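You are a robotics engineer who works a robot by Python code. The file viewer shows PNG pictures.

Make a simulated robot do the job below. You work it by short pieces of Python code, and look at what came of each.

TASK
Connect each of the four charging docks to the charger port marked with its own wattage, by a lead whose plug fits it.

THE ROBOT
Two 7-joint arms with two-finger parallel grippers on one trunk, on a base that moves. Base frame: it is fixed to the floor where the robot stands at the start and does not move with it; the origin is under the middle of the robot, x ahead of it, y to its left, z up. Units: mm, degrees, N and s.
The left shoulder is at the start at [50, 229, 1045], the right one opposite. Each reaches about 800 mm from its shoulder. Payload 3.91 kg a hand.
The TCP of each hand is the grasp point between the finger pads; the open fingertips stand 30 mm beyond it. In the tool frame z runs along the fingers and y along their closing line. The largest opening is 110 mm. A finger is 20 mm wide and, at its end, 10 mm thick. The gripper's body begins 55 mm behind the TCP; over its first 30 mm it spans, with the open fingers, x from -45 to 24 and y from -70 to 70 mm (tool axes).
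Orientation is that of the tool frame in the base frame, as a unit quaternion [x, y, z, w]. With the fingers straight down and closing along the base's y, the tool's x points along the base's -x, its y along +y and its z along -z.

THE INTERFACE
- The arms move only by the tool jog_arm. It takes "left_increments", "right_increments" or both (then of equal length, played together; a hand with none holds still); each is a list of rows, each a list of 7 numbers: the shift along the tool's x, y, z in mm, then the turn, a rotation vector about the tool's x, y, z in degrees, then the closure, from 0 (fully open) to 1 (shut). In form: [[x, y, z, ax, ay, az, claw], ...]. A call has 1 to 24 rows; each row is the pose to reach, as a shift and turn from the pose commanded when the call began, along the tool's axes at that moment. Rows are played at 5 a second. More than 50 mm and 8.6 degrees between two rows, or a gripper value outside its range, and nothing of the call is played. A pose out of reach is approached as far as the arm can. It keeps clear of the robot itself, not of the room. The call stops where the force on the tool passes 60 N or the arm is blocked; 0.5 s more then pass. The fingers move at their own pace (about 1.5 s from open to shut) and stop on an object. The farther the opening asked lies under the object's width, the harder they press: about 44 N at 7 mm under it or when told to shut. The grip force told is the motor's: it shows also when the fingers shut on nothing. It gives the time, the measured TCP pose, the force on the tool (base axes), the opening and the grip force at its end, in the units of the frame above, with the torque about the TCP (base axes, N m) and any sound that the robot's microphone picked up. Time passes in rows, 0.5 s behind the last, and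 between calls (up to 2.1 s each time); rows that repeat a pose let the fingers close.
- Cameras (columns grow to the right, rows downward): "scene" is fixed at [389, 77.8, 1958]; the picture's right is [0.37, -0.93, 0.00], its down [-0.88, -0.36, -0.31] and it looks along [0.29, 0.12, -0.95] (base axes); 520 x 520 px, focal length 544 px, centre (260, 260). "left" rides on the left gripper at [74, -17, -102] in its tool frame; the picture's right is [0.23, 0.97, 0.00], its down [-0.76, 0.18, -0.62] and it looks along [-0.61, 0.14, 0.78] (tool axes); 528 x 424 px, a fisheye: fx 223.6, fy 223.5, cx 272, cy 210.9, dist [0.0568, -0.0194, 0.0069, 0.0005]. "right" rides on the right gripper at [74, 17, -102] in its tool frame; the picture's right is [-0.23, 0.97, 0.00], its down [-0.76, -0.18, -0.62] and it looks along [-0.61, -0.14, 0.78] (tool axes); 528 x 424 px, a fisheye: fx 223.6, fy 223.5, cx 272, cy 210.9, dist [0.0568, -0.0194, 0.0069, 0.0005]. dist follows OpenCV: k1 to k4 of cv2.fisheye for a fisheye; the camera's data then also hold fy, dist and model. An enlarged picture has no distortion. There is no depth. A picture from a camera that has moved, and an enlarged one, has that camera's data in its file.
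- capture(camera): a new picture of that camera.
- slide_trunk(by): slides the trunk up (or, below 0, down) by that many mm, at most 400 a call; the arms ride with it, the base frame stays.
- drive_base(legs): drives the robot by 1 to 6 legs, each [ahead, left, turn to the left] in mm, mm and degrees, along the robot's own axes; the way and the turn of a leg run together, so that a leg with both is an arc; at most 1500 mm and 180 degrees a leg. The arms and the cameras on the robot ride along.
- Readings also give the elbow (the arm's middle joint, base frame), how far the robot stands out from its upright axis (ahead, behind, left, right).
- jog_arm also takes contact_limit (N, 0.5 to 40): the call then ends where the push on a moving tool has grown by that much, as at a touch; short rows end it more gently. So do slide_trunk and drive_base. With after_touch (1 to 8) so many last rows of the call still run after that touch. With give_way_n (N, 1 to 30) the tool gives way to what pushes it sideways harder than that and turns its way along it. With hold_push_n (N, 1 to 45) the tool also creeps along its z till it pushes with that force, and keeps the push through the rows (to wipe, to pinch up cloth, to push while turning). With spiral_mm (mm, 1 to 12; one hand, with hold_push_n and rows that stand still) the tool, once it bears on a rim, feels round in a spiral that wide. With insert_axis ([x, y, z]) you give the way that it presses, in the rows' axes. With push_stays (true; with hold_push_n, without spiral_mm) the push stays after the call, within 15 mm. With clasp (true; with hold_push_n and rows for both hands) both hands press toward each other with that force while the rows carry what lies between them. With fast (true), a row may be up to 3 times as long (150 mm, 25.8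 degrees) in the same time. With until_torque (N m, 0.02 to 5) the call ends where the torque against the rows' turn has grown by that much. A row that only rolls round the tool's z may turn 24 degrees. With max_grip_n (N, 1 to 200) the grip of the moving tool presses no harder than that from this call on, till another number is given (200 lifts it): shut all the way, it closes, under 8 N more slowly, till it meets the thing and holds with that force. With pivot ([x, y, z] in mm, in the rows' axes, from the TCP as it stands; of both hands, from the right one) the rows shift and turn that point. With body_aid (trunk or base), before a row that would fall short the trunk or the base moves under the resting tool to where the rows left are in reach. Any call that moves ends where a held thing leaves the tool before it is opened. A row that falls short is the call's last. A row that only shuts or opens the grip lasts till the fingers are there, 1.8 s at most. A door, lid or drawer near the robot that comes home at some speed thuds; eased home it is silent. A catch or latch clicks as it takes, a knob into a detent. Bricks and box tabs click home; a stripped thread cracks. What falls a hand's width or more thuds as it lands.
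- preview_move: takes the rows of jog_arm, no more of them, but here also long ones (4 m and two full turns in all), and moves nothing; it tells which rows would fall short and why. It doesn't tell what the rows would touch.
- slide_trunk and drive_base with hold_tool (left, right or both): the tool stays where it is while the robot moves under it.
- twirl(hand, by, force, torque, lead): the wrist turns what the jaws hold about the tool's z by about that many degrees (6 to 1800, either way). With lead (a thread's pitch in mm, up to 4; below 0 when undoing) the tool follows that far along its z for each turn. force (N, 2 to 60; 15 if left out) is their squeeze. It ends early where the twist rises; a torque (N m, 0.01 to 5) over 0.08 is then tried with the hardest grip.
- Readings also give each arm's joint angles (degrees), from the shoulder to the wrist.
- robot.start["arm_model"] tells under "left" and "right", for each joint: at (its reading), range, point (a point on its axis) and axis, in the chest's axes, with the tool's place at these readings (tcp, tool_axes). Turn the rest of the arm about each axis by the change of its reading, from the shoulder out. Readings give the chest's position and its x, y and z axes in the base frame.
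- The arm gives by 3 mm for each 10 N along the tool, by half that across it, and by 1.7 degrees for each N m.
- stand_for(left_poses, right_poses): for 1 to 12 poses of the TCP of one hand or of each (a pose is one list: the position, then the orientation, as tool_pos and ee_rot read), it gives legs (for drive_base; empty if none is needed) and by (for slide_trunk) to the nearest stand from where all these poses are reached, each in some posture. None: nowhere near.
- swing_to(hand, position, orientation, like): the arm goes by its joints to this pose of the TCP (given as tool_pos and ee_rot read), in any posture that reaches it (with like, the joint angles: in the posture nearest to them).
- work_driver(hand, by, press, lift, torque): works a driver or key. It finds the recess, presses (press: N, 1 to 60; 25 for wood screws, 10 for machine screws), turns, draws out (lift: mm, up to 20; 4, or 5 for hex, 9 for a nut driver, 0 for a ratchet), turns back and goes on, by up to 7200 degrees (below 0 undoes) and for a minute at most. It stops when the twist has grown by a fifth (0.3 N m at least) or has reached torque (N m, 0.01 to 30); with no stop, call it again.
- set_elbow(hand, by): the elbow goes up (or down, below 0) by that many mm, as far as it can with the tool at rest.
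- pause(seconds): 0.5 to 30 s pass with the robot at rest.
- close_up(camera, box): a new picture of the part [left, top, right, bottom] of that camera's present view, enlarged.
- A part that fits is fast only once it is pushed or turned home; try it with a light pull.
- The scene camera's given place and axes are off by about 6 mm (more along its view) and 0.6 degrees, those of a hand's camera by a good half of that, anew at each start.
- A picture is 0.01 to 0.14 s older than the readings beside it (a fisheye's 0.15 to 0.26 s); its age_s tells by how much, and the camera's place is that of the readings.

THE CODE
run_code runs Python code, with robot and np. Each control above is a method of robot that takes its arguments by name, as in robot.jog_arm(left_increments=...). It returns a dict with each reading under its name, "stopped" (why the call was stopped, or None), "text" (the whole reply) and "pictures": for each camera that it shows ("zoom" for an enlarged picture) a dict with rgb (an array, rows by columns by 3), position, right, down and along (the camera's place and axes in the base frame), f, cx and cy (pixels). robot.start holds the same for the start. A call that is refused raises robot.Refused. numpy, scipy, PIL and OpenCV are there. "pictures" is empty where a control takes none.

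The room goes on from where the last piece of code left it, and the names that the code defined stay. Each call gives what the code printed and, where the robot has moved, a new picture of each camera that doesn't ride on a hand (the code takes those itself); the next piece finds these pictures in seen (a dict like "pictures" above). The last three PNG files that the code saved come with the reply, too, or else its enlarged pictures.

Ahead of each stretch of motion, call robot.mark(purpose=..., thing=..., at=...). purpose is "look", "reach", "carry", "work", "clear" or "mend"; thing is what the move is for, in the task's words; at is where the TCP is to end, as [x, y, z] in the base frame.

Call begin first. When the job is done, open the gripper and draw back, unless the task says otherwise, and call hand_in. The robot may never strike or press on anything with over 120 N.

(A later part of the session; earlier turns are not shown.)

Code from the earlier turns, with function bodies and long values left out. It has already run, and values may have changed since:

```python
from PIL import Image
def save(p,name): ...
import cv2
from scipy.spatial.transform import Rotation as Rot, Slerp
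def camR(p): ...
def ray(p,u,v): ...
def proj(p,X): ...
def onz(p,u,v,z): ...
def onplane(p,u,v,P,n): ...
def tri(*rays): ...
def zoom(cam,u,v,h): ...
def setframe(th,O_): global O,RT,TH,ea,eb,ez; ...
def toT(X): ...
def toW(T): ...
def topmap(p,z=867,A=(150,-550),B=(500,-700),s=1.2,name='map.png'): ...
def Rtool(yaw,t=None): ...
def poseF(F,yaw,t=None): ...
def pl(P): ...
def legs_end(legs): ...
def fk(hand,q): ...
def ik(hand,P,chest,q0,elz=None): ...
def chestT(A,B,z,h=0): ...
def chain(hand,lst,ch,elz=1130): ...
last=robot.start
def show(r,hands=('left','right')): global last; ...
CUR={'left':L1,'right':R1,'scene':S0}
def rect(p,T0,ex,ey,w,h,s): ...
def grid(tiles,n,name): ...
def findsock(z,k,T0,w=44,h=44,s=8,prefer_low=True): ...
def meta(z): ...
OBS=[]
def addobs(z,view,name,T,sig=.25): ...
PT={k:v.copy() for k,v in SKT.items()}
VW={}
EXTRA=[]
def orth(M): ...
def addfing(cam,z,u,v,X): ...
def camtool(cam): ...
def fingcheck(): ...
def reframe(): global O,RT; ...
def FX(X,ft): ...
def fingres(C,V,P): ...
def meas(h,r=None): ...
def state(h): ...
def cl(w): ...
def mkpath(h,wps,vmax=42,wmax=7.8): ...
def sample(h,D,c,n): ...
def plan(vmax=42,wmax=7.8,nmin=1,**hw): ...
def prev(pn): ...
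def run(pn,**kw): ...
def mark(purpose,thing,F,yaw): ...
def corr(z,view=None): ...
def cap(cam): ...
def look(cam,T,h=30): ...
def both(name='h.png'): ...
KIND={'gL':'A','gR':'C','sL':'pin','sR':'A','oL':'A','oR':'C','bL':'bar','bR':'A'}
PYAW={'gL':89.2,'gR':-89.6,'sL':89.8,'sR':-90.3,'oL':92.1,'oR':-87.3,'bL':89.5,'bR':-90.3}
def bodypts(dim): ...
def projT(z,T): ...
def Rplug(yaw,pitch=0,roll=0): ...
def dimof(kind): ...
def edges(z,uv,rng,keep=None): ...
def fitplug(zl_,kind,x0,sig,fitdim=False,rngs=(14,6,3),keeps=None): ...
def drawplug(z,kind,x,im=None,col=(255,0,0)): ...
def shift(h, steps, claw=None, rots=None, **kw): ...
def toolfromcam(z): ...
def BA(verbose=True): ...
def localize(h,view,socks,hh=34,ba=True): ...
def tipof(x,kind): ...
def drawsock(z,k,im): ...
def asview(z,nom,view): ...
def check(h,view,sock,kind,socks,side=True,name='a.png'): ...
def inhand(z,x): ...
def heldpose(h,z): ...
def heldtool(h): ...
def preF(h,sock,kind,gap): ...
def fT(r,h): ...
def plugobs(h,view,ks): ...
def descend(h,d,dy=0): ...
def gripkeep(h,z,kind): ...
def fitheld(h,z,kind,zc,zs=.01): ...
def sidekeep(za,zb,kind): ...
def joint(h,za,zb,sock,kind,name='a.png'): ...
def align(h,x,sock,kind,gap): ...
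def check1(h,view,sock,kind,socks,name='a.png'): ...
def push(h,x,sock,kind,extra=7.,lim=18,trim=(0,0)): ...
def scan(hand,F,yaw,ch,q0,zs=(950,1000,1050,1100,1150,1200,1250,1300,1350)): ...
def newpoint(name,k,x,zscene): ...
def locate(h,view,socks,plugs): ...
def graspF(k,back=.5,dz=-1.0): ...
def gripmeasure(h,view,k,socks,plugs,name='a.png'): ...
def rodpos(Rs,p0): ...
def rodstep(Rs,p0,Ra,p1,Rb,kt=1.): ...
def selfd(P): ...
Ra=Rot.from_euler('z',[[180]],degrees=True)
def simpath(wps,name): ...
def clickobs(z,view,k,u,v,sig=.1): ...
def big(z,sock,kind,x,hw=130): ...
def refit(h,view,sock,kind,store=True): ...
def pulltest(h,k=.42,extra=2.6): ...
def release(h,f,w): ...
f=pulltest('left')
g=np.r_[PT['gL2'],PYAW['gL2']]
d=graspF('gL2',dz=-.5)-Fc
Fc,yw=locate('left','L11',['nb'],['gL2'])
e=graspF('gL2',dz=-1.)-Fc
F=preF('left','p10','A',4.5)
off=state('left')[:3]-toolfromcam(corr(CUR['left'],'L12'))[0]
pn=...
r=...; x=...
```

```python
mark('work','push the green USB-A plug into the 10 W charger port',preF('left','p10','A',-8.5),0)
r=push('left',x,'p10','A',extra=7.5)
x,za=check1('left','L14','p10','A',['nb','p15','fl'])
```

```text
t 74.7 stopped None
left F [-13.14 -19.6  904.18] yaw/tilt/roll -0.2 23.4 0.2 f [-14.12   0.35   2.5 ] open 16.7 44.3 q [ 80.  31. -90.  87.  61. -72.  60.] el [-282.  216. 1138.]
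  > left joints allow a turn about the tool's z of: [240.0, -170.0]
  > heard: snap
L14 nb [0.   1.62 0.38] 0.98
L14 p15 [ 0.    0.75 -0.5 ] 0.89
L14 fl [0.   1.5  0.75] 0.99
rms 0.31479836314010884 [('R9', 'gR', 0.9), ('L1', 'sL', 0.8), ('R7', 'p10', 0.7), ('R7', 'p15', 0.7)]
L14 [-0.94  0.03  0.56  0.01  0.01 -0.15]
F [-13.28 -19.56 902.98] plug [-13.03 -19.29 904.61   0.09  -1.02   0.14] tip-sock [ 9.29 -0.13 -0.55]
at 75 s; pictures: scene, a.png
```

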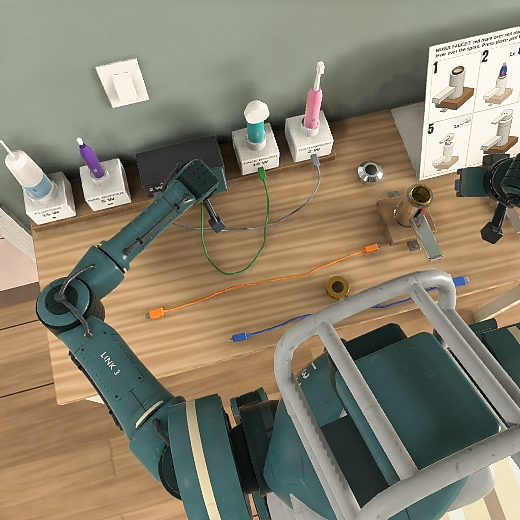

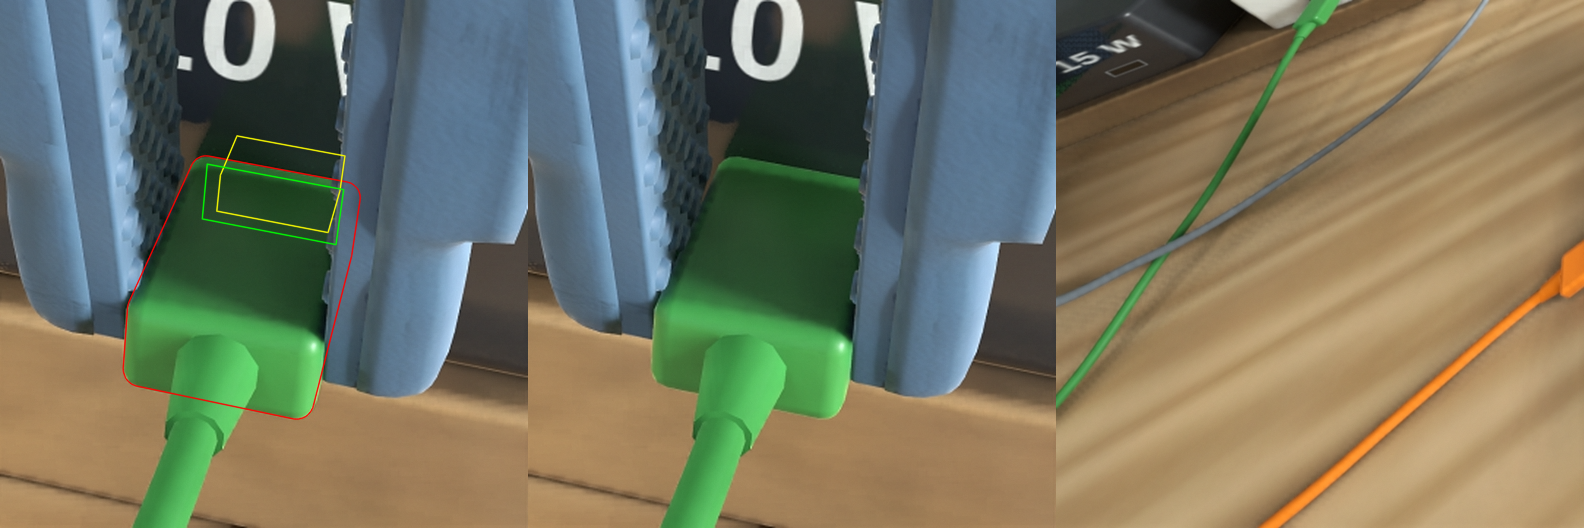

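```python
f=pulltest('left')
assert f[0]>1.5
mark('clear','USB-A plug of the green lead',(-30,-19,945),0)
release('left',f,34)
g=np.r_[PT['oL2'],PYAW['oL2']]
pn=plan(left=[(-30,-19,943,0,24,cl(34)),(-120,30,960,35,24,cl(36)),(-230,100,925,84,24,cl(36)),(g[0],g[1]-11,g[2]+28,g[3],24,cl(36))])
if 'every row' in prev(pn)['text']:
    mark('reach','USB-A plug of the orange lead',g[:3],g[3]); r=run(pn); both()
    Fc,yw=locate('left','L15',['nb'],['oL2'])
    cap('scene'); grid([zoom('scene',240,200,100)['rgb'],drawplug(corr(look('left',g[:3],45),'L15'),'A',[*PT['oL2'],g[3],0,0])[::-1,::-1]],2,'a.png')
```

```text
t 75.6 stopped None
left F [-13.98 -20.56 903.01] yaw/tilt/roll 0.0 24.5 0.2 f [ 3.7 -0.9  0.8] open 16.7 44.5 q [ 80.  31. -90.  89.  60. -71.  62.] el [-284.  222. 1138.]
  > left_mean force: [2.47, 2.56, 0.7]
  > right_mean force: [0.26, 0.3, -0.35]
  > left joints allow a turn about the tool's z of: [240.0, -170.0]
pull 8.530337694257177 [3.51 0.56 0.7 ]
t 76.6 stopped None
left F [-14.3  -20.36 902.61] yaw/tilt/roll -0.1 24.1 0.3 f [-0.04  0.78  0.8 ] open 33.4 0.0 q [ 80.  31. -90.  88.  60. -72.  61.] el [-284.  219. 1136.]
  > left joints allow a turn about the tool's z of: [240.0, -170.0]
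[15] every row is in reach
t 80.1 stopped None
left F [-248.56  114.34  894.66] yaw/tilt/roll 91.0 23.9 -0.2 f [-0.1  0.2  0.5] open 36.4 0.1 q [  78.   51.  -96.  124.   69. -105.  164.] el [-349.  302. 1144.]
  > left joints allow a turn about the tool's z of: [340.0, -10.0]
L15 nb [ 0.   -0.88  1.12] 0.99
oL2 [ 1.06  0.94 -0.35] 90.21408424771563
rms 0.3133713547513829 [('R9', 'gR', 0.9), ('L1', 'sL', 0.8), ('R7', 'p10', 0.7), ('R7', 'p15', 0.7)]
F [-249.25  114.9   894.04] 91.08006013798878 view [ 0.91 -0.19  0.28  0.    0.05  0.04]
at 80 s; pictures: scene, h.png, a.png
```

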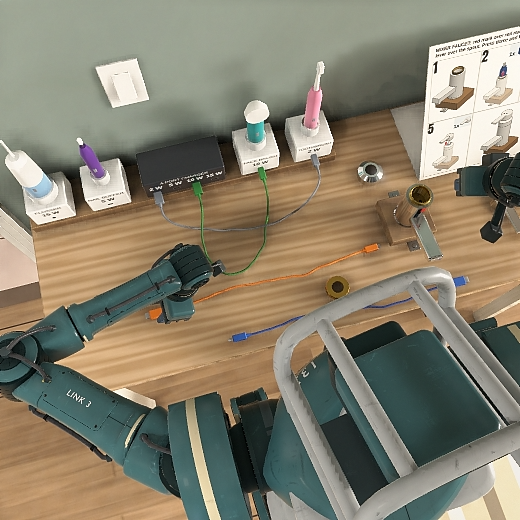

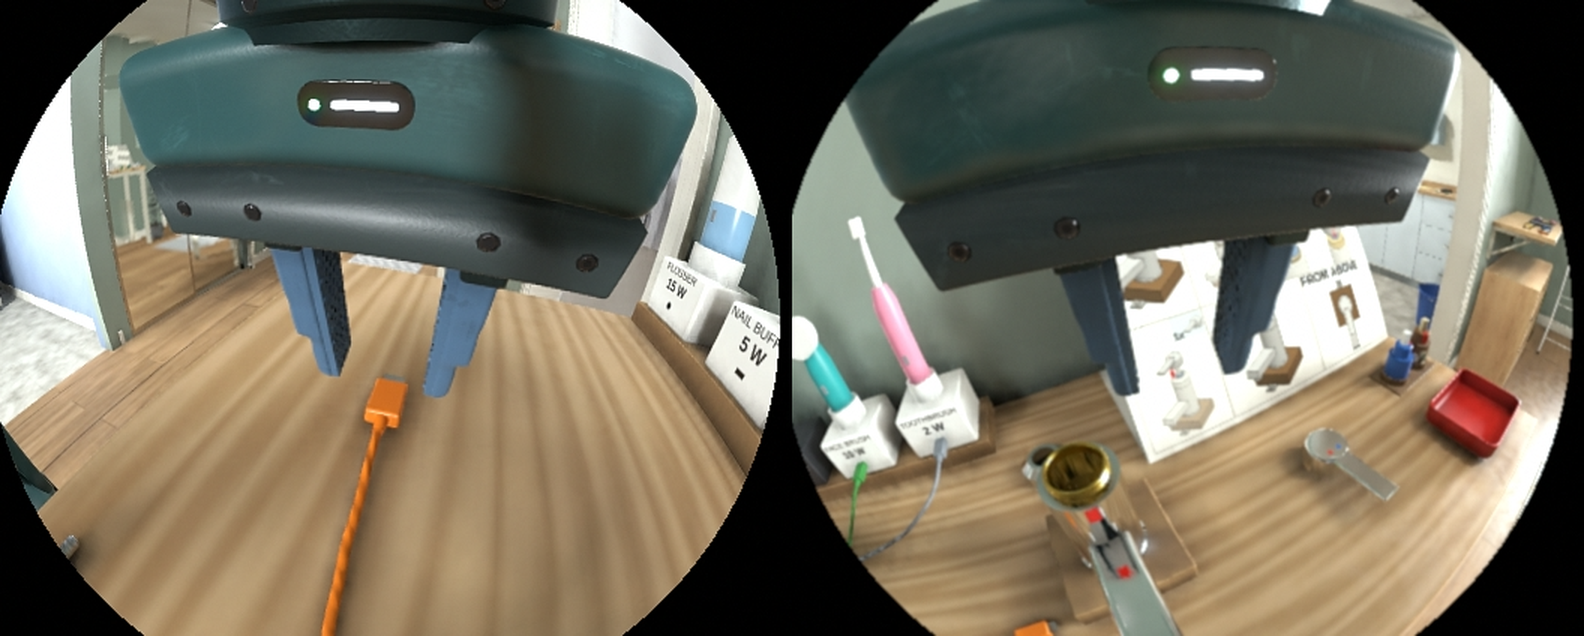

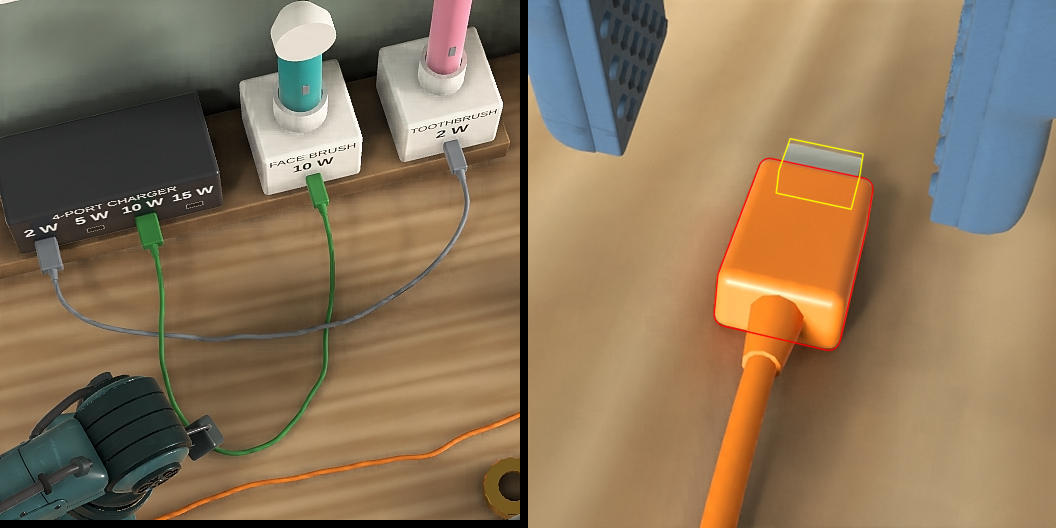

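```python
PYAW['oL2']=90.7
d=graspF('oL2',dz=-.5)-Fc; print(d,PT['oL2'])
assert np.linalg.norm(d-[0,11,-28])<6
r=descend('left',d,PYAW['oL2']-yw)
Fc,yw=locate('left','L16',['nb','fl'],['oL2']); e=graspF('oL2',dz=-.9)-Fc; print(e)
assert np.linalg.norm(e)<3.5 and not r['stopped']
r=shift('left',[e*.8]*2,claw=[cl(29),1])
x=gripmeasure('left','L17','oL2',['nb','fl'],[])
```

```text
[  1.21  10.19 -27.9 ] [-248.04  125.59  866.64]
t 82.1 stopped None
left F [-248.29  123.75  867.17] yaw/tilt/roll 90.5 23.9 -0.2 f [-0.36  0.02 -0.6 ] open 36.4 0.0 q [  75.   52.  -98.  122.   64. -102.  162.] el [-355.  307. 1131.]
  > left joints allow a turn about the tool's z of: [340.0, -10.0]
L16 nb [0.   0.   0.62] 0.99
L16 fl [0.   0.12 0.62] 0.99
oL2 [-0.32  0.28  0.14] 90.38311453061189
rms 0.31087578653784476 [('R9', 'gR', 0.9), ('L1', 'sL', 0.8), ('R7', 'p10', 0.7), ('R7', 'p15', 0.7)]
F [-247.92  125.39  866.25] 90.48959749555293 view [-0.24 -0.39  0.34  0.    0.01  0.03]
[-0.15 -0.32 -0.5 ]
t 83.1 stopped None
left F [-248.34  123.72  867.06] yaw/tilt/roll 90.5 23.9 -0.1 f [-0.46 -0.78  0.2 ] open 16.7 43.6 q [  75.   52.  -98.  122.   64. -102.  162.] el [-358.  310. 1131.]
  > left joints allow a turn about the tool's z of: [340.0, -10.0]
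L17 nb [0.   0.   1.25] 0.99
L17 fl [0.   0.12 1.25] 0.99
rms 0.30998779420970163 [('R9', 'gR', 0.9), ('L1', 'sL', 0.8), ('R7', 'p10', 0.7), ('R7', 'p15', 0.7)]
F [-248.19  125.23  865.68] 90.46870609131533 view [ 0.02 -0.77  0.53  0.01  0.01  0.05]
held [-248.64  126.13  866.49   90.44   -0.     -0.08] [-1.16  0.43 -0.38]
rms 0.30877558850111214 [('R9', 'gR', 0.9), ('L1', 'sL', 0.8), ('R7', 'p10', 0.7), ('R7', 'p15', 0.7)]
held [-248.43  125.61  866.7    90.44   -0.     -0.11] [-0.87  0.32 -0.92]
moved [-0.35  0.03 -0.  ] F-plug [ 0.33 -0.42 -1.19]
at 83 s; pictures: scene, a.png
```

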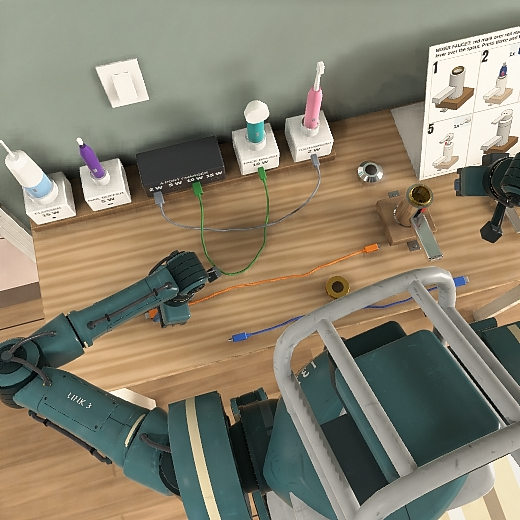

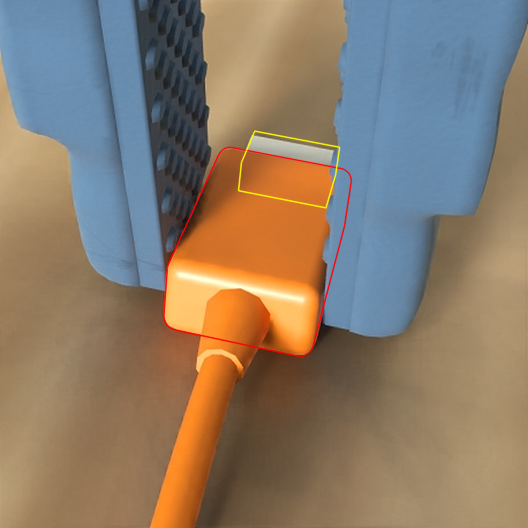

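```python
F=preF('left','p5','A',4.5); off=state('left')[:3]-toolfromcam(corr(CUR['left'],'L17'))[0]; print(F,off)
pn=plan(vmax=32,left=[(-247,118,905,86,24,1),(-225,80,975,62,24,1),(-140,40,1000,25,24,1),(-62,24,962,0,24,1),(-34,23,917,0,24,1),(*(F+off),0,24,1)])
if 'every row' in prev(pn)['text']:
    mark('carry','USB-A plug of the orange lead to the 5 W charger port',F,0)
    r=run(pn); both()
    x,za=check1('left','L18','p5','A',['nb','fl','p15'],name='a.png')
    x=refit('left','L18','p5','A')
```

```text
[-27.23  22.59 903.62] [-0.24 -1.47  1.55]
[17] every row is in reach
t 86.9 stopped None
left F [-25.31  21.37 903.78] yaw/tilt/roll 0.2 23.9 0.1 f [-0.02  0.64 -0.2 ] open 16.7 44.0 q [ 84.  38. -97.  93.  64. -67.  61.] el [-302.  253. 1158.]
  > left joints allow a turn about the tool's z of: [240.0, -120.0]
L18 nb [ 0.   -0.25 -3.  ] 0.98
L18 fl [ 0.    0.   -3.12] 0.99
L18 p15 [ 0.   -0.12 -3.  ] 0.88
rms 0.3078237901630493 [('R9', 'gR', 0.9), ('L1', 'sL', 0.8), ('R7', 'p15', 0.8), ('R7', 'p10', 0.7)]
L18 [ 0.    2.39 -1.36 -0.07 -0.03  0.  ]
F [-25.75  22.72 905.04] plug [-25.38  23.04 906.27   0.14   0.16   0.05] tip-sock [-3.09  0.2   1.61]
before [-25.38  23.04 906.27   0.14   0.16   0.05] [-3.09  0.2   1.61]
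refit [-25.4   23.01 906.24   0.27  -0.11  -0.05] [-3.11  0.22  1.47]
at 87 s; pictures: scene, h.png, a.png
```

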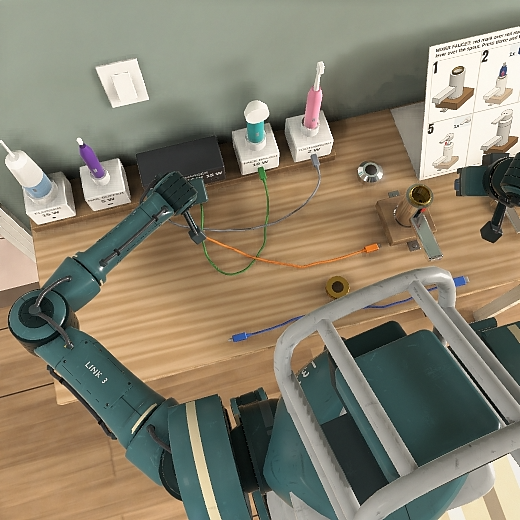

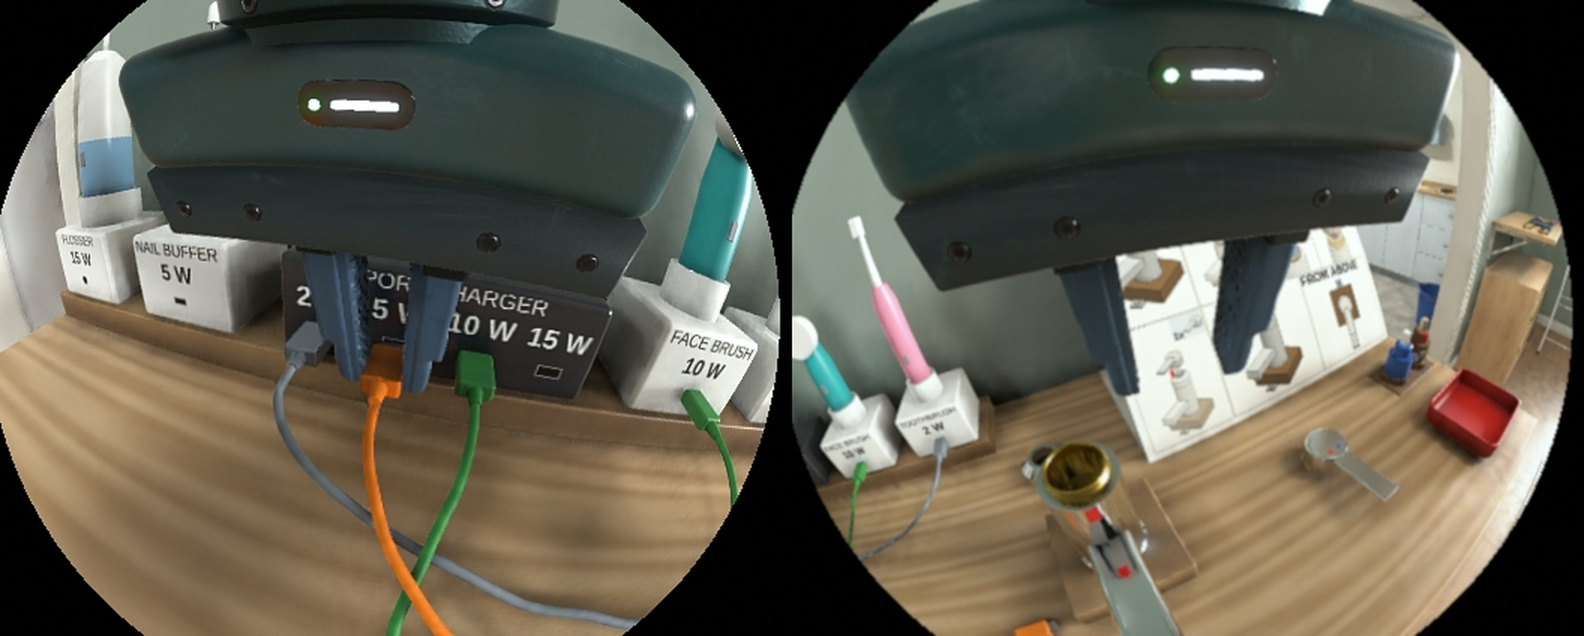

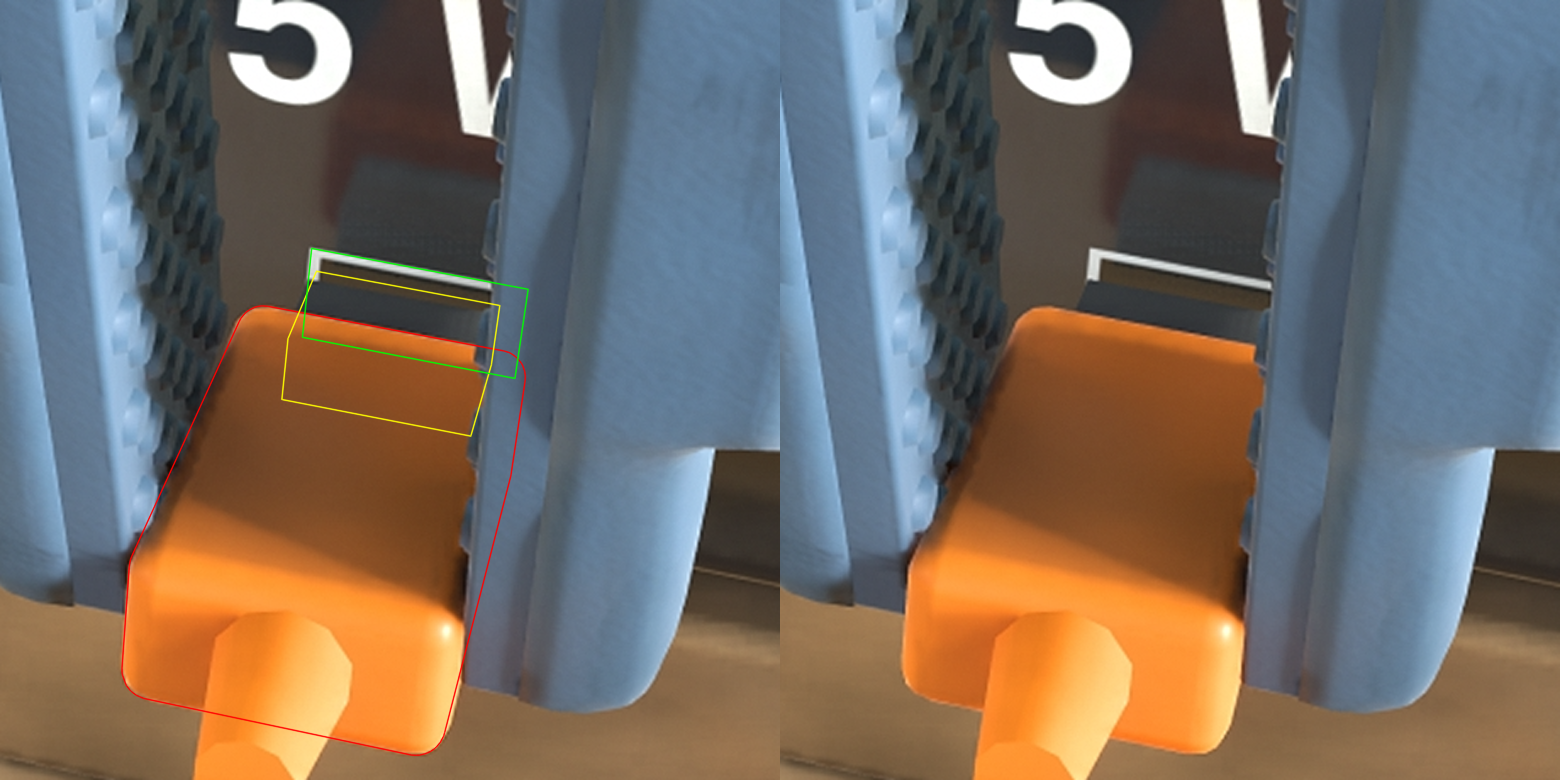

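```python
mark('work','push the orange USB-A plug into the 5 W charger port',preF('left','p5','A',-8.5),0)
r=push('left',x,'p5','A',extra=7.5,trim=(0,.25))
x,za=check1('left','L19','p5','A',['nb','p15','fl'])
cap('scene'); z=look('scene',PT['oR'],22); xo=fitplug([z],'C',[*PT['oR'],-88,0,0],[5,5,.01,10,.01,.01],rngs=(25,14,6,3)); print(xo,xo[:3]-PT['oR']); Image.fromarray(drawplug(z,'C',xo)).save('b.png')
```

```text
t 90.0 stopped None
left F [-13.31  21.84 903.62] yaw/tilt/roll 0.2 23.2 0.1 f [-15.98   2.37   3.7 ] open 16.8 43.9 q [ 84.  36. -96.  89.  66. -67.  58.] el [-294.  244. 1158.]
  > left joints allow a turn about the tool's z of: [230.0, -120.0]
  > heard: snap
L19 nb [ 0.    1.12 -0.5 ] 0.98
L19 p15 [ 0.   -1.12 -0.38] 0.89
L19 fl [ 0.    2.38 -0.5 ] 0.99
rms 0.30590367651417466 [('R9', 'gR', 0.9), ('L1', 'sL', 0.8), ('R7', 'p15', 0.8), ('R7', 'p10', 0.7)]
L19 [ 0.29  0.23  1.33 -0.01 -0.01  0.01]
F [-13.58  22.23 903.29] plug [-13.17  22.53 904.44   0.38  -1.06   0.16] tip-sock [ 9.17 -0.21 -0.7 ]
[-228.25 -346.11  866.64  -91.66   -0.      0.     27.8    13.4    10.  ] [ 0.09  0.79 -0.  ]
at 90 s; pictures: scene, a.png, b.png
```

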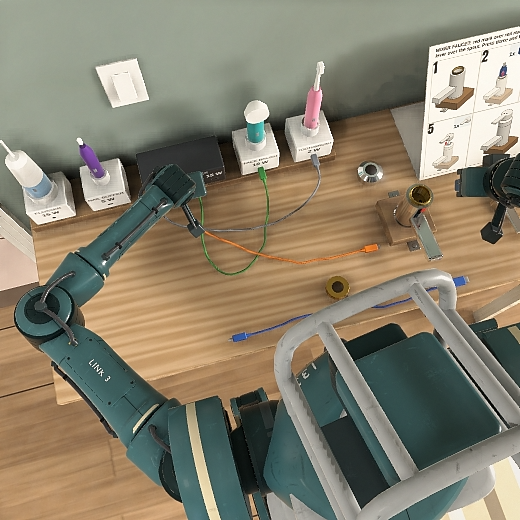

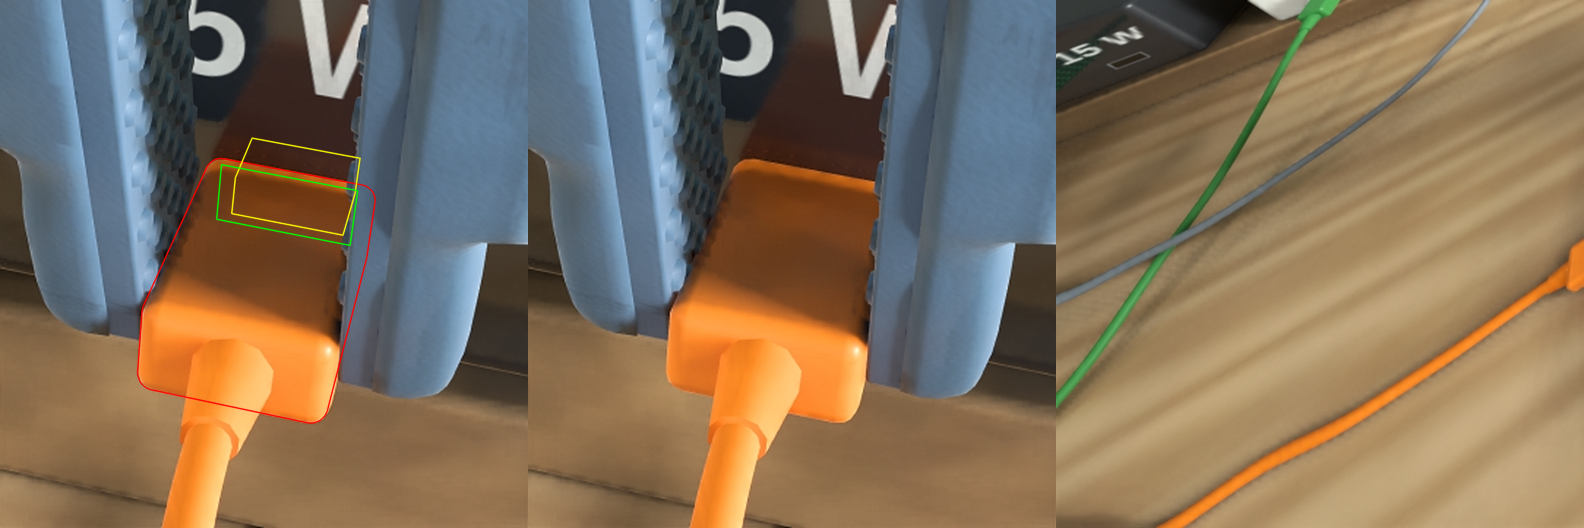

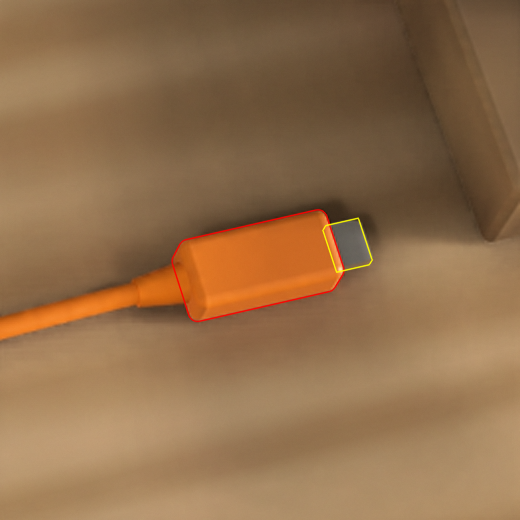

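```python
newpoint('oR2','oR',xo,CUR['scene'])
f=pulltest('left')
assert f[0]>1.5
mark('clear','USB-A plug of the orange lead',(-30,22,945),0)
release('left',f,26)
g=np.r_[PT['oR2'],PYAW['oR2']]; s=state('left')
pn=plan(left=[(-30,s[1],945,0,24,cl(26)),(-110,-90,975,-30,24,cl(32)),(-215,-290,940,-86,24,cl(32)),(g[0],g[1]+11,g[2]+28,g[3],24,cl(32))])
if 'every row' in prev(pn)['text']:
    mark('reach','flat plug of the orange lead',g[:3],g[3]); r=run(pn); both()
    Fc,yw=locate('left','L20',[],['oR2','bR'])
    cap('scene'); grid([zoom('scene',190,200,70)['rgb'],drawplug(corr(look('left',g[:3],45),'L20'),'C',[*PT['oR2'],g[3],0,0])[::-1,::-1],drawplug(corr(look('left',PT['bR'],30),'L20'),'A',[*PT['bR'],PYAW['bR'],0,0])[::-1,::-1]],3,'a.png')
```

```text
t 91.0 stopped None
left F [-15.54  22.68 903.16] yaw/tilt/roll 0.4 24.3 0.1 f [4.84 1.12 0.8 ] open 16.8 43.9 q [ 84.  37. -96.  90.  64. -67.  60.] el [-297.  244. 1159.]
  > left_mean force: [2.43, 2.69, 0.42]
  > right_mean force: [0.2, 0.33, -0.05]
  > left joints allow a turn about the tool's z of: [240.0, -120.0]
pull 9.31117074609166 [3.56 0.69 0.42]
t 91.9 stopped None
left F [-15.41  21.76 900.93] yaw/tilt/roll 0.2 23.7 0.2 f [0.18 0.24 0.5 ] open 25.7 0.0 q [ 84.  37. -96.  90.  64. -67.  60.] el [-298.  244. 1156.]
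  > left joints allow a turn about the tool's z of: [240.0, -120.0]
[16] every row is in reach
t 95.5 stopped None
left F [-228.05 -334.11  894.9 ] yaw/tilt/roll -91.8 24.5 0.2 f [ 0.4 -0.8  0.3] open 33.0 0.2 q [ 80.  -0. -96.  89.  81. -60.  -2.] el [-248.   53. 1132.]
  > left joints allow a turn about the tool's z of: [170.0, -200.0]
oR2 [ 0.38 -1.08 -1.52] -91.89472510877951
bR [ 0.15 -1.92 -1.84] -90.97100779506077
rms 0.3047902009080896 [('R9', 'gR', 0.9), ('L1', 'sL', 0.8), ('R7', 'p15', 0.8), ('R7', 'p10', 0.7)]
F [-228.35 -334.74  896.56] -91.8579108506279 view [-0.14  0.46 -0.8  -0.04 -0.07 -0.02]
at 96 s; pictures: scene, h.png, a.png
```

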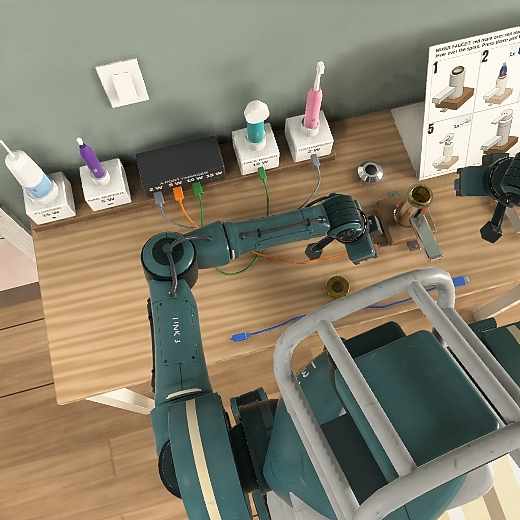

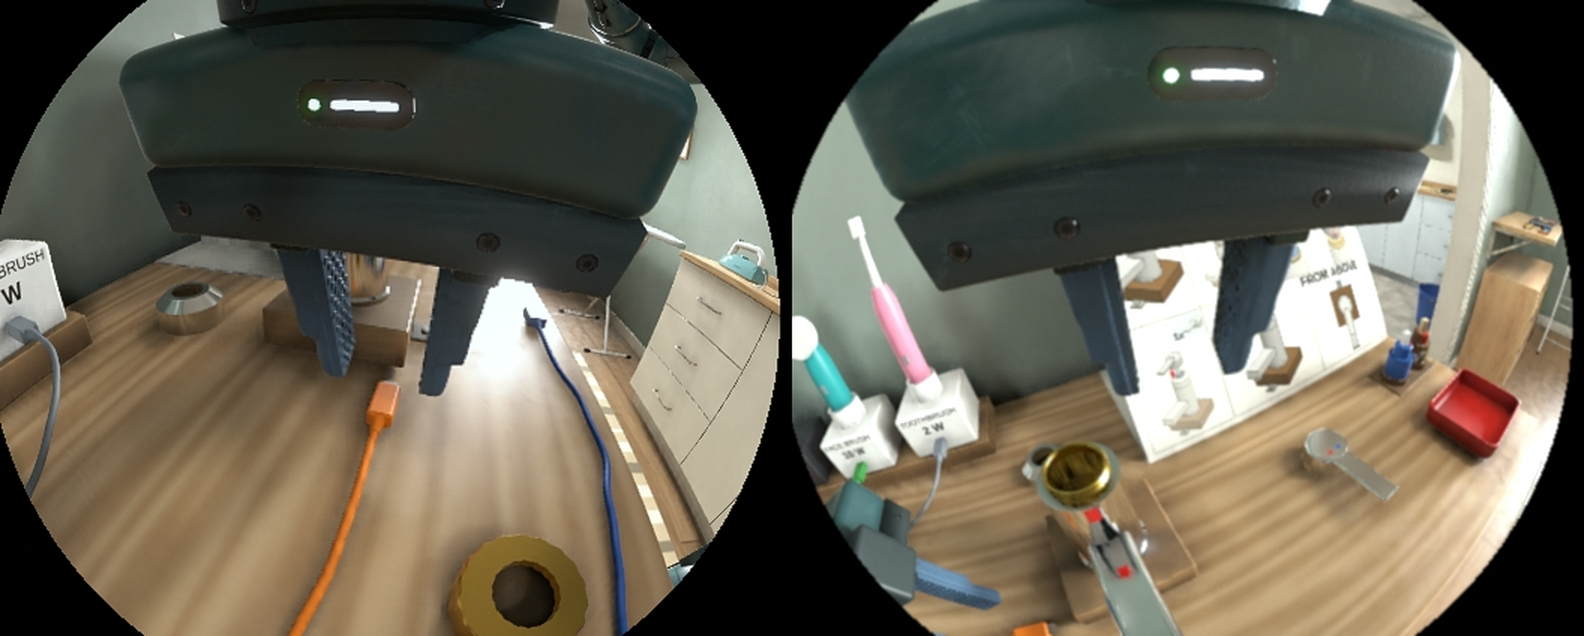

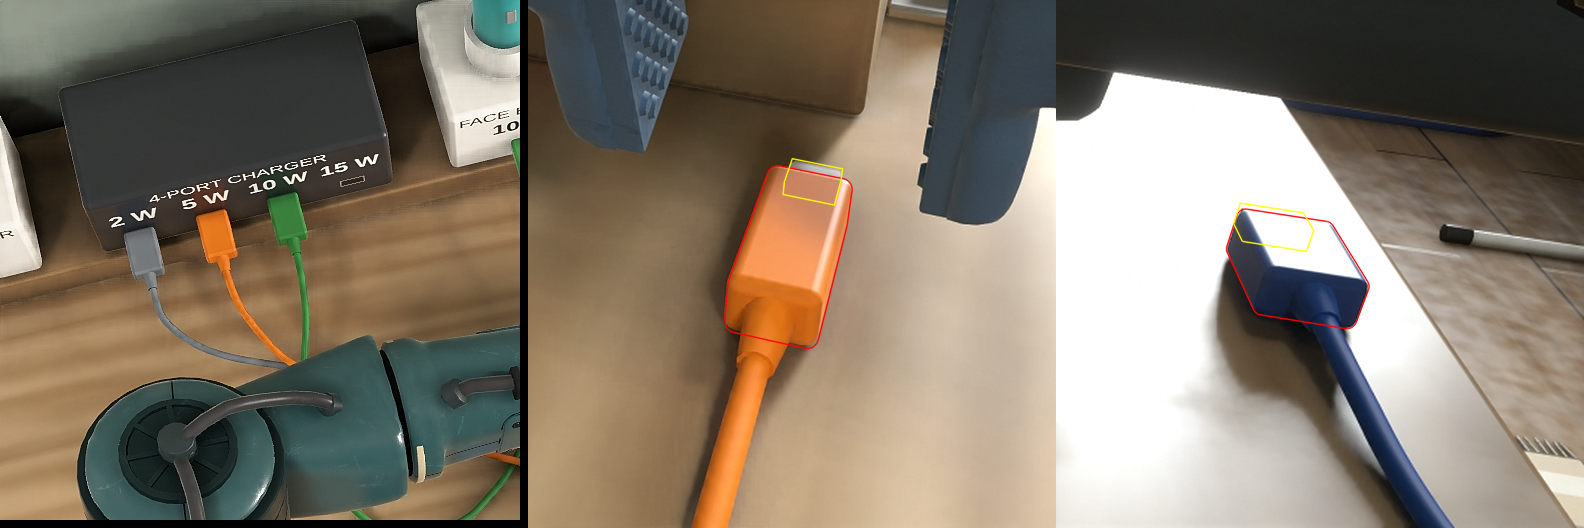

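```python
def seated(sock,kind):
    n=sock+'P'; PT[n]=PT[sock]-[13.9,0,0]; KIND[n]=kind; PYAW[n]=0.
    z=look('scene',PT[n],22); x=fitplug([z],kind,[*PT[n],0,0,0],[3,3,.01,3,.01,.01],rngs=(10,6,3)); print(n,x[:3]-PT[n],x[3]); addobs(z,'S',n,x[:3],.3)
    EXTRA.append(lambda C,V,P,n=n,s=sock:(P[n]-P[s]+[13.9,0,0])/.35)
seated('tb','pin')
Fc,yw=locate('left','L20',[],['oR2','bR','tbP'])
d=graspF('oR2',dz=-.4)-Fc; print(d,PT['oR2'])
assert np.linalg.norm(d-[0,-11,-29])<5
r=descend('left',d,PYAW['oR2']-yw)
Fc,yw=locate('left','L21',[],['oR2','bR','tbP']); e=graspF('oR2',dz=-.9)-Fc; print(e)
assert np.linalg.norm(e)<3 and not r['stopped']
r=shift('left',[e*.8]*2,claw=[cl(26),1])
x=gripmeasure('left','L22','oR2',[],['bR','tbP'])
grid([drawplug(corr(look('left',PT[k],30),'L22'),KIND[k],[*PT[k],PYAW[k],0,0])[::-1,::-1] for k in('tbP','bR')],2,'b.png')
```

```text
tbP [0.95 0.16 0.  ] -0.0072744606059574465
oR2 [ 0.38 -0.79 -1.34] -91.88014968144972
bR [ 0.1  -1.62 -1.62] -91.04492673022233
tbP [ 3.75 -2.45 -2.95] -0.09799684872591014
rms 0.32333043139276746 [('S', 'tbP', 1.3), ('R9', 'gR', 0.9), ('L1', 'sL', 0.8), ('R7', 'p15', 0.7)]
F [-228.44 -333.8   897.35] -91.78683069410005 view [-0.45  0.84 -1.98 -0.    0.04  0.03]
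[  0.22 -11.88 -31.18] [-228.23 -346.17  866.57]
t 97.5 stopped None
left F [-228.1  -344.38  865.39] yaw/tilt/roll -91.8 24.4 0.3 f [0.46 0.28 0.2 ] open 33.0 0.1 q [ 77.  -3. -98.  84.  79. -57.  -4.] el [-255.   38. 1119.]
  > left joints allow a turn about the tool's z of: [170.0, -200.0]
oR2 [0.42 0.69 0.31] -92.02398969968601
bR [-0.9  -0.03 -4.99] -90.45428181105612
tbP [ 1.97  1.1  -0.5 ] 1.9830169392005563
rms 1.0370307108843053 [('L21', 'oR2', 12.2), ('L20', 'oR2', 1.7), ('L21', 'bR', 1.5), ('S', 'tbP', 1.2)]
F [-228.24 -347.13  866.77] -91.75819693006363 view [-0.02 -0.47  0.79 -0.9  -0.16 -0.14]
[ 0.07  1.33 -1.  ]
t 98.2 stopped None
left F [-229.11 -345.69  863.7 ] yaw/tilt/roll -91.8 24.5 0.2 f [ 0.76 -0.32  0.6 ] open 12.2 43.9 q [ 77.  -3. -98.  84.  79. -57.  -4.] el [-253.   40. 1113.]
  > left joints allow a turn about the tool's z of: [170.0, -200.0]
bR [-1.22 -0.94  0.73] -90.92217190979225
tbP [ 0.32 -0.21 -0.14] 1.0849283780477355
rms 1.0231339992599013 [('L21', 'oR2', 12.1), ('L20', 'oR2', 1.7), ('L21', 'bR', 1.5), ('S', 'tbP', 1.2)]
F [-228.69 -345.38  863.36] -91.77171916526022 view [ 0.58 -0.22  0.39  0.05  0.06  0.08]
held [-228.51 -346.54  866.42  -91.85   -0.      0.31] [-2.31  0.23 -2.32]
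rms 1.0325799377888962 [('L21', 'oR2', 12.3), ('L20', 'oR2', 1.6), ('L21', 'bR', 1.5), ('S', 'tbP', 1.2)]
held [-228.61 -346.22  866.7   -91.86   -0.      0.31] [-2.1   0.15 -2.69]
moved [-0.35  0.04 -0.  ] F-plug [-0.11  0.81 -3.32]
at 98 s; pictures: scene, a.png, b.png
```

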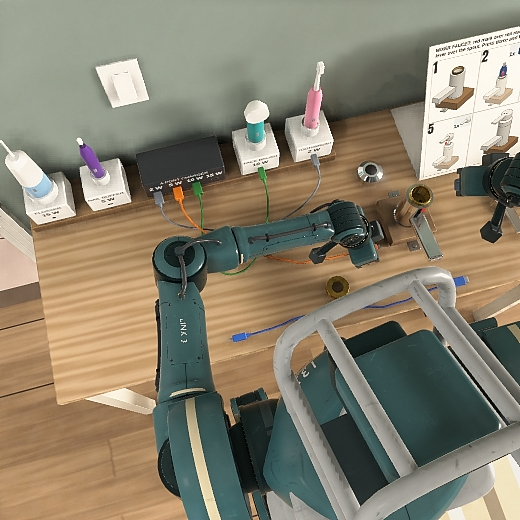

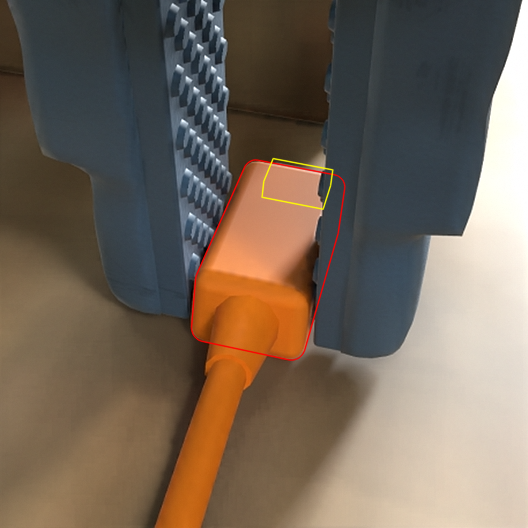

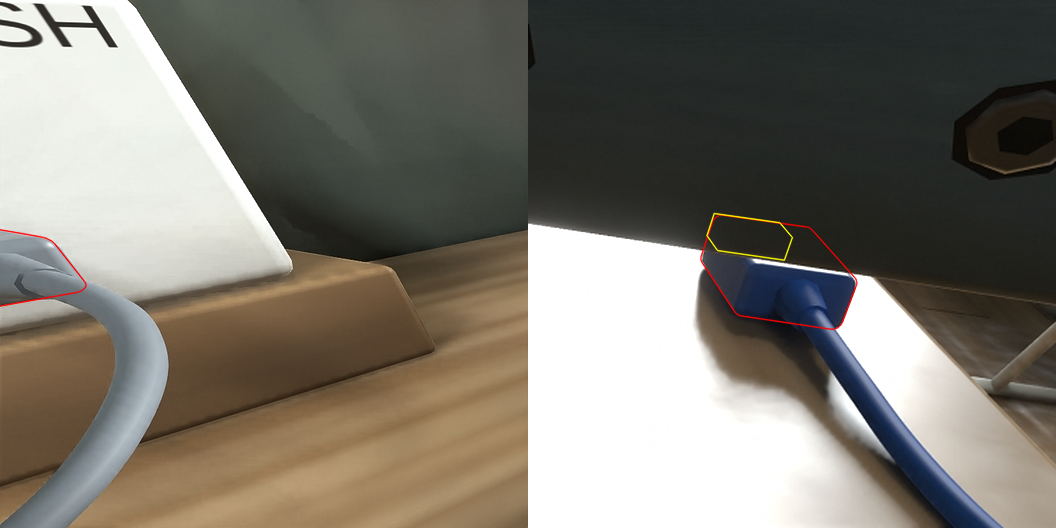

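```python
OBS[:]=[o for o in OBS if not(o[1]=='L21' and o[2] in('bR','tbP'))]; BA(False)
z=corr(look('left',PT['oR2'],45),'L22'); x=fitheld('left',z,'C',PT['oR2'][2]); print(toolfromcam(z)[0]-x[:3],VW['L21'],VW['L22'])
p0=np.array([-37,22,904.])
def simpath(wps,init):
    Rs=Rot.from_euler('z',np.array(init,float)[:,None],degrees=True)
    Q=plan(vmax=32,left=wps)['left'][1]; im=np.full((620,700,3),255,np.uint8)
    for i,q in enumerate(Q):
        Rb=Rot.from_matrix([Rplug(q[3],q[4]-24)]); Rs,J=rodstep(Rs,p0,Ra,q[:3]-Rb.apply([23,0,0])[0],Rb); P=rodpos(Rs,p0)
        if i%2==0 or i==len(Q)-1:
            print(q[:5].round(),'bend',np.linalg.norm(J[:,1:],axis=1).max().round(),'twist',J[:,0].sum().round(),'self',selfd(P).round(),'minA',P[:,0].min().round(),'maxz',P[:,2].max().round())
            c=(int(255*i/len(Q)),0,255-int(255*i/len(Q)))
            cv2.polylines(im,[np.c_[300-P[:,1],20-P[:,0]].astype(np.int32),np.c_[300-P[:,1],600-(P[:,2]-860)].astype(np.int32)],False,c,1,cv2.LINE_AA)
    return im
F=preF('left','nb','C',4.5); print(F)
WP=[(-226,-335,900,-88,24,1),(-170,-240,975,-50,24,1),(-90,-80,1000,-10,24,1),(-60,90,975,0,24,1),(-36,158,920,0,24,1),(*F,0,24,1)]
a=simpath(WP,[195,215,225,230,235,240,245,250,255,260,265,268])
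Image.fromarray(a).save('a.png')
```

```text
rms 0.32306608460087866 [('S', 'tbP', 1.3), ('R9', 'gR', 0.9), ('L1', 'sL', 0.8), ('R7', 'p15', 0.7)]
held [-228.36 -346.35  866.62  -91.91   -0.      0.3 ] [-2.15  0.17 -2.63]
[-0.12  0.88 -3.28] [-0.51  0.09  0.01 -0.   -0.02 -0.  ] [ 0.9  -0.33  0.48 -0.01  0.01  0.07]
[-25.58 166.79 901.46]
[-229. -343.  876.  -91.   24.] bend 20.0 twist -14.0 self 74.0 minA -228.0 maxz 904.0
[-218. -318.  925.  -81.   24.] bend 20.0 twist -4.0 self 74.0 minA -225.0 maxz 925.0
[-195. -281.  956.  -65.   24.] bend 25.0 twist 11.0 self 74.0 minA -226.0 maxz 956.0
[-170. -240.  975.  -50.   24.] bend 26.0 twist 26.0 self 73.0 minA -229.0 maxz 975.0
[-141. -191.  988.  -34.   24.] bend 27.0 twist 41.0 self 72.0 minA -228.0 maxz 987.0
[-112. -136.  997.  -20.   24.] bend 31.0 twist 54.0 self 71.0 minA -226.0 maxz 996.0
[ -89.  -77. 1000.  -10.   24.] bend 36.0 twist 61.0 self 68.0 minA -221.0 maxz 1000.0
[-77. -14. 996.  -4.  24.] bend 44.0 twist 70.0 self 65.0 minA -220.0 maxz 996.0
[-68.  48. 986.  -1.  24.] bend 51.0 twist 87.0 self 62.0 minA -217.0 maxz 985.0
[-56. 107. 967.   0.  24.] bend 55.0 twist 116.0 self 60.0 minA -188.0 maxz 967.0
[-39. 153. 927.   0.  24.] bend 59.0 twist 103.0 self 58.0 minA -141.0 maxz 927.0
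[-26. 167. 901.   0.  24.] bend 62.0 twist 77.0 self 37.0 minA -122.0 maxz 904.0
at 98 s; pictures: a.png
```

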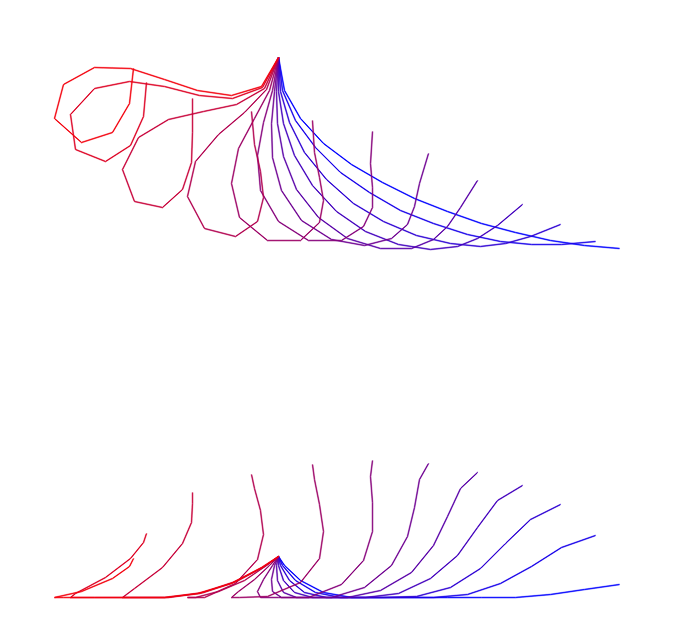

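```python
off=state('left')[:3]-toolfromcam(corr(CUR['left'],'L22'))[0]; F=preF('left','nb','C',5); print(off)
pn=plan(vmax=36,left=WP[:-1]+[(*(F+off),0,24,1)])
if 'every row' in prev(pn)['text']:
    mark('carry','flat plug of the orange lead to the nail buffer dock (5 W)',F,0)
    r=run(pn); both()
    x,za=check1('left','L23','nb','C',['fl','p15'],name='b.png')
    x=refit('left','L23','nb','C',store=False)
```

```text
[-0.63 -0.21  0.36]
[22] every row is in reach
t 103.1 stopped None
left F [-26.66 167.74 904.24] yaw/tilt/roll 0.4 24.2 0.3 f [ 0.46  0.78 -1.  ] open 12.2 43.9 q [ 84.  56. -97.  92.  70. -60.  42.] el [-366.  323. 1165.]
  > left joints allow a turn about the tool's z of: [210.0, -130.0]
L23 fl [0.   0.25 0.5 ] 0.99
L23 p15 [ 0.   -0.12  0.12] 0.94
rms 0.3216216342321064 [('S', 'tbP', 1.3), ('R9', 'gR', 0.9), ('L1', 'sL', 0.8), ('R7', 'p15', 0.7)]
L23 [-0.14 -0.3   0.27  0.02 -0.   -0.05]
F [-27.27 168.09 904.69] plug [-26.37 168.25 907.96   0.23  -0.21   0.28] tip-sock [-6.18  1.36  3.14]
before [-26.37 168.25 907.96   0.23  -0.21   0.28] [-6.18  1.36  3.14]
refit [-26.44 168.28 907.84   0.01  -1.1    0.31] [-6.26  1.31  2.72]
at 103 s; pictures: scene, h.png, b.png, a.png
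```

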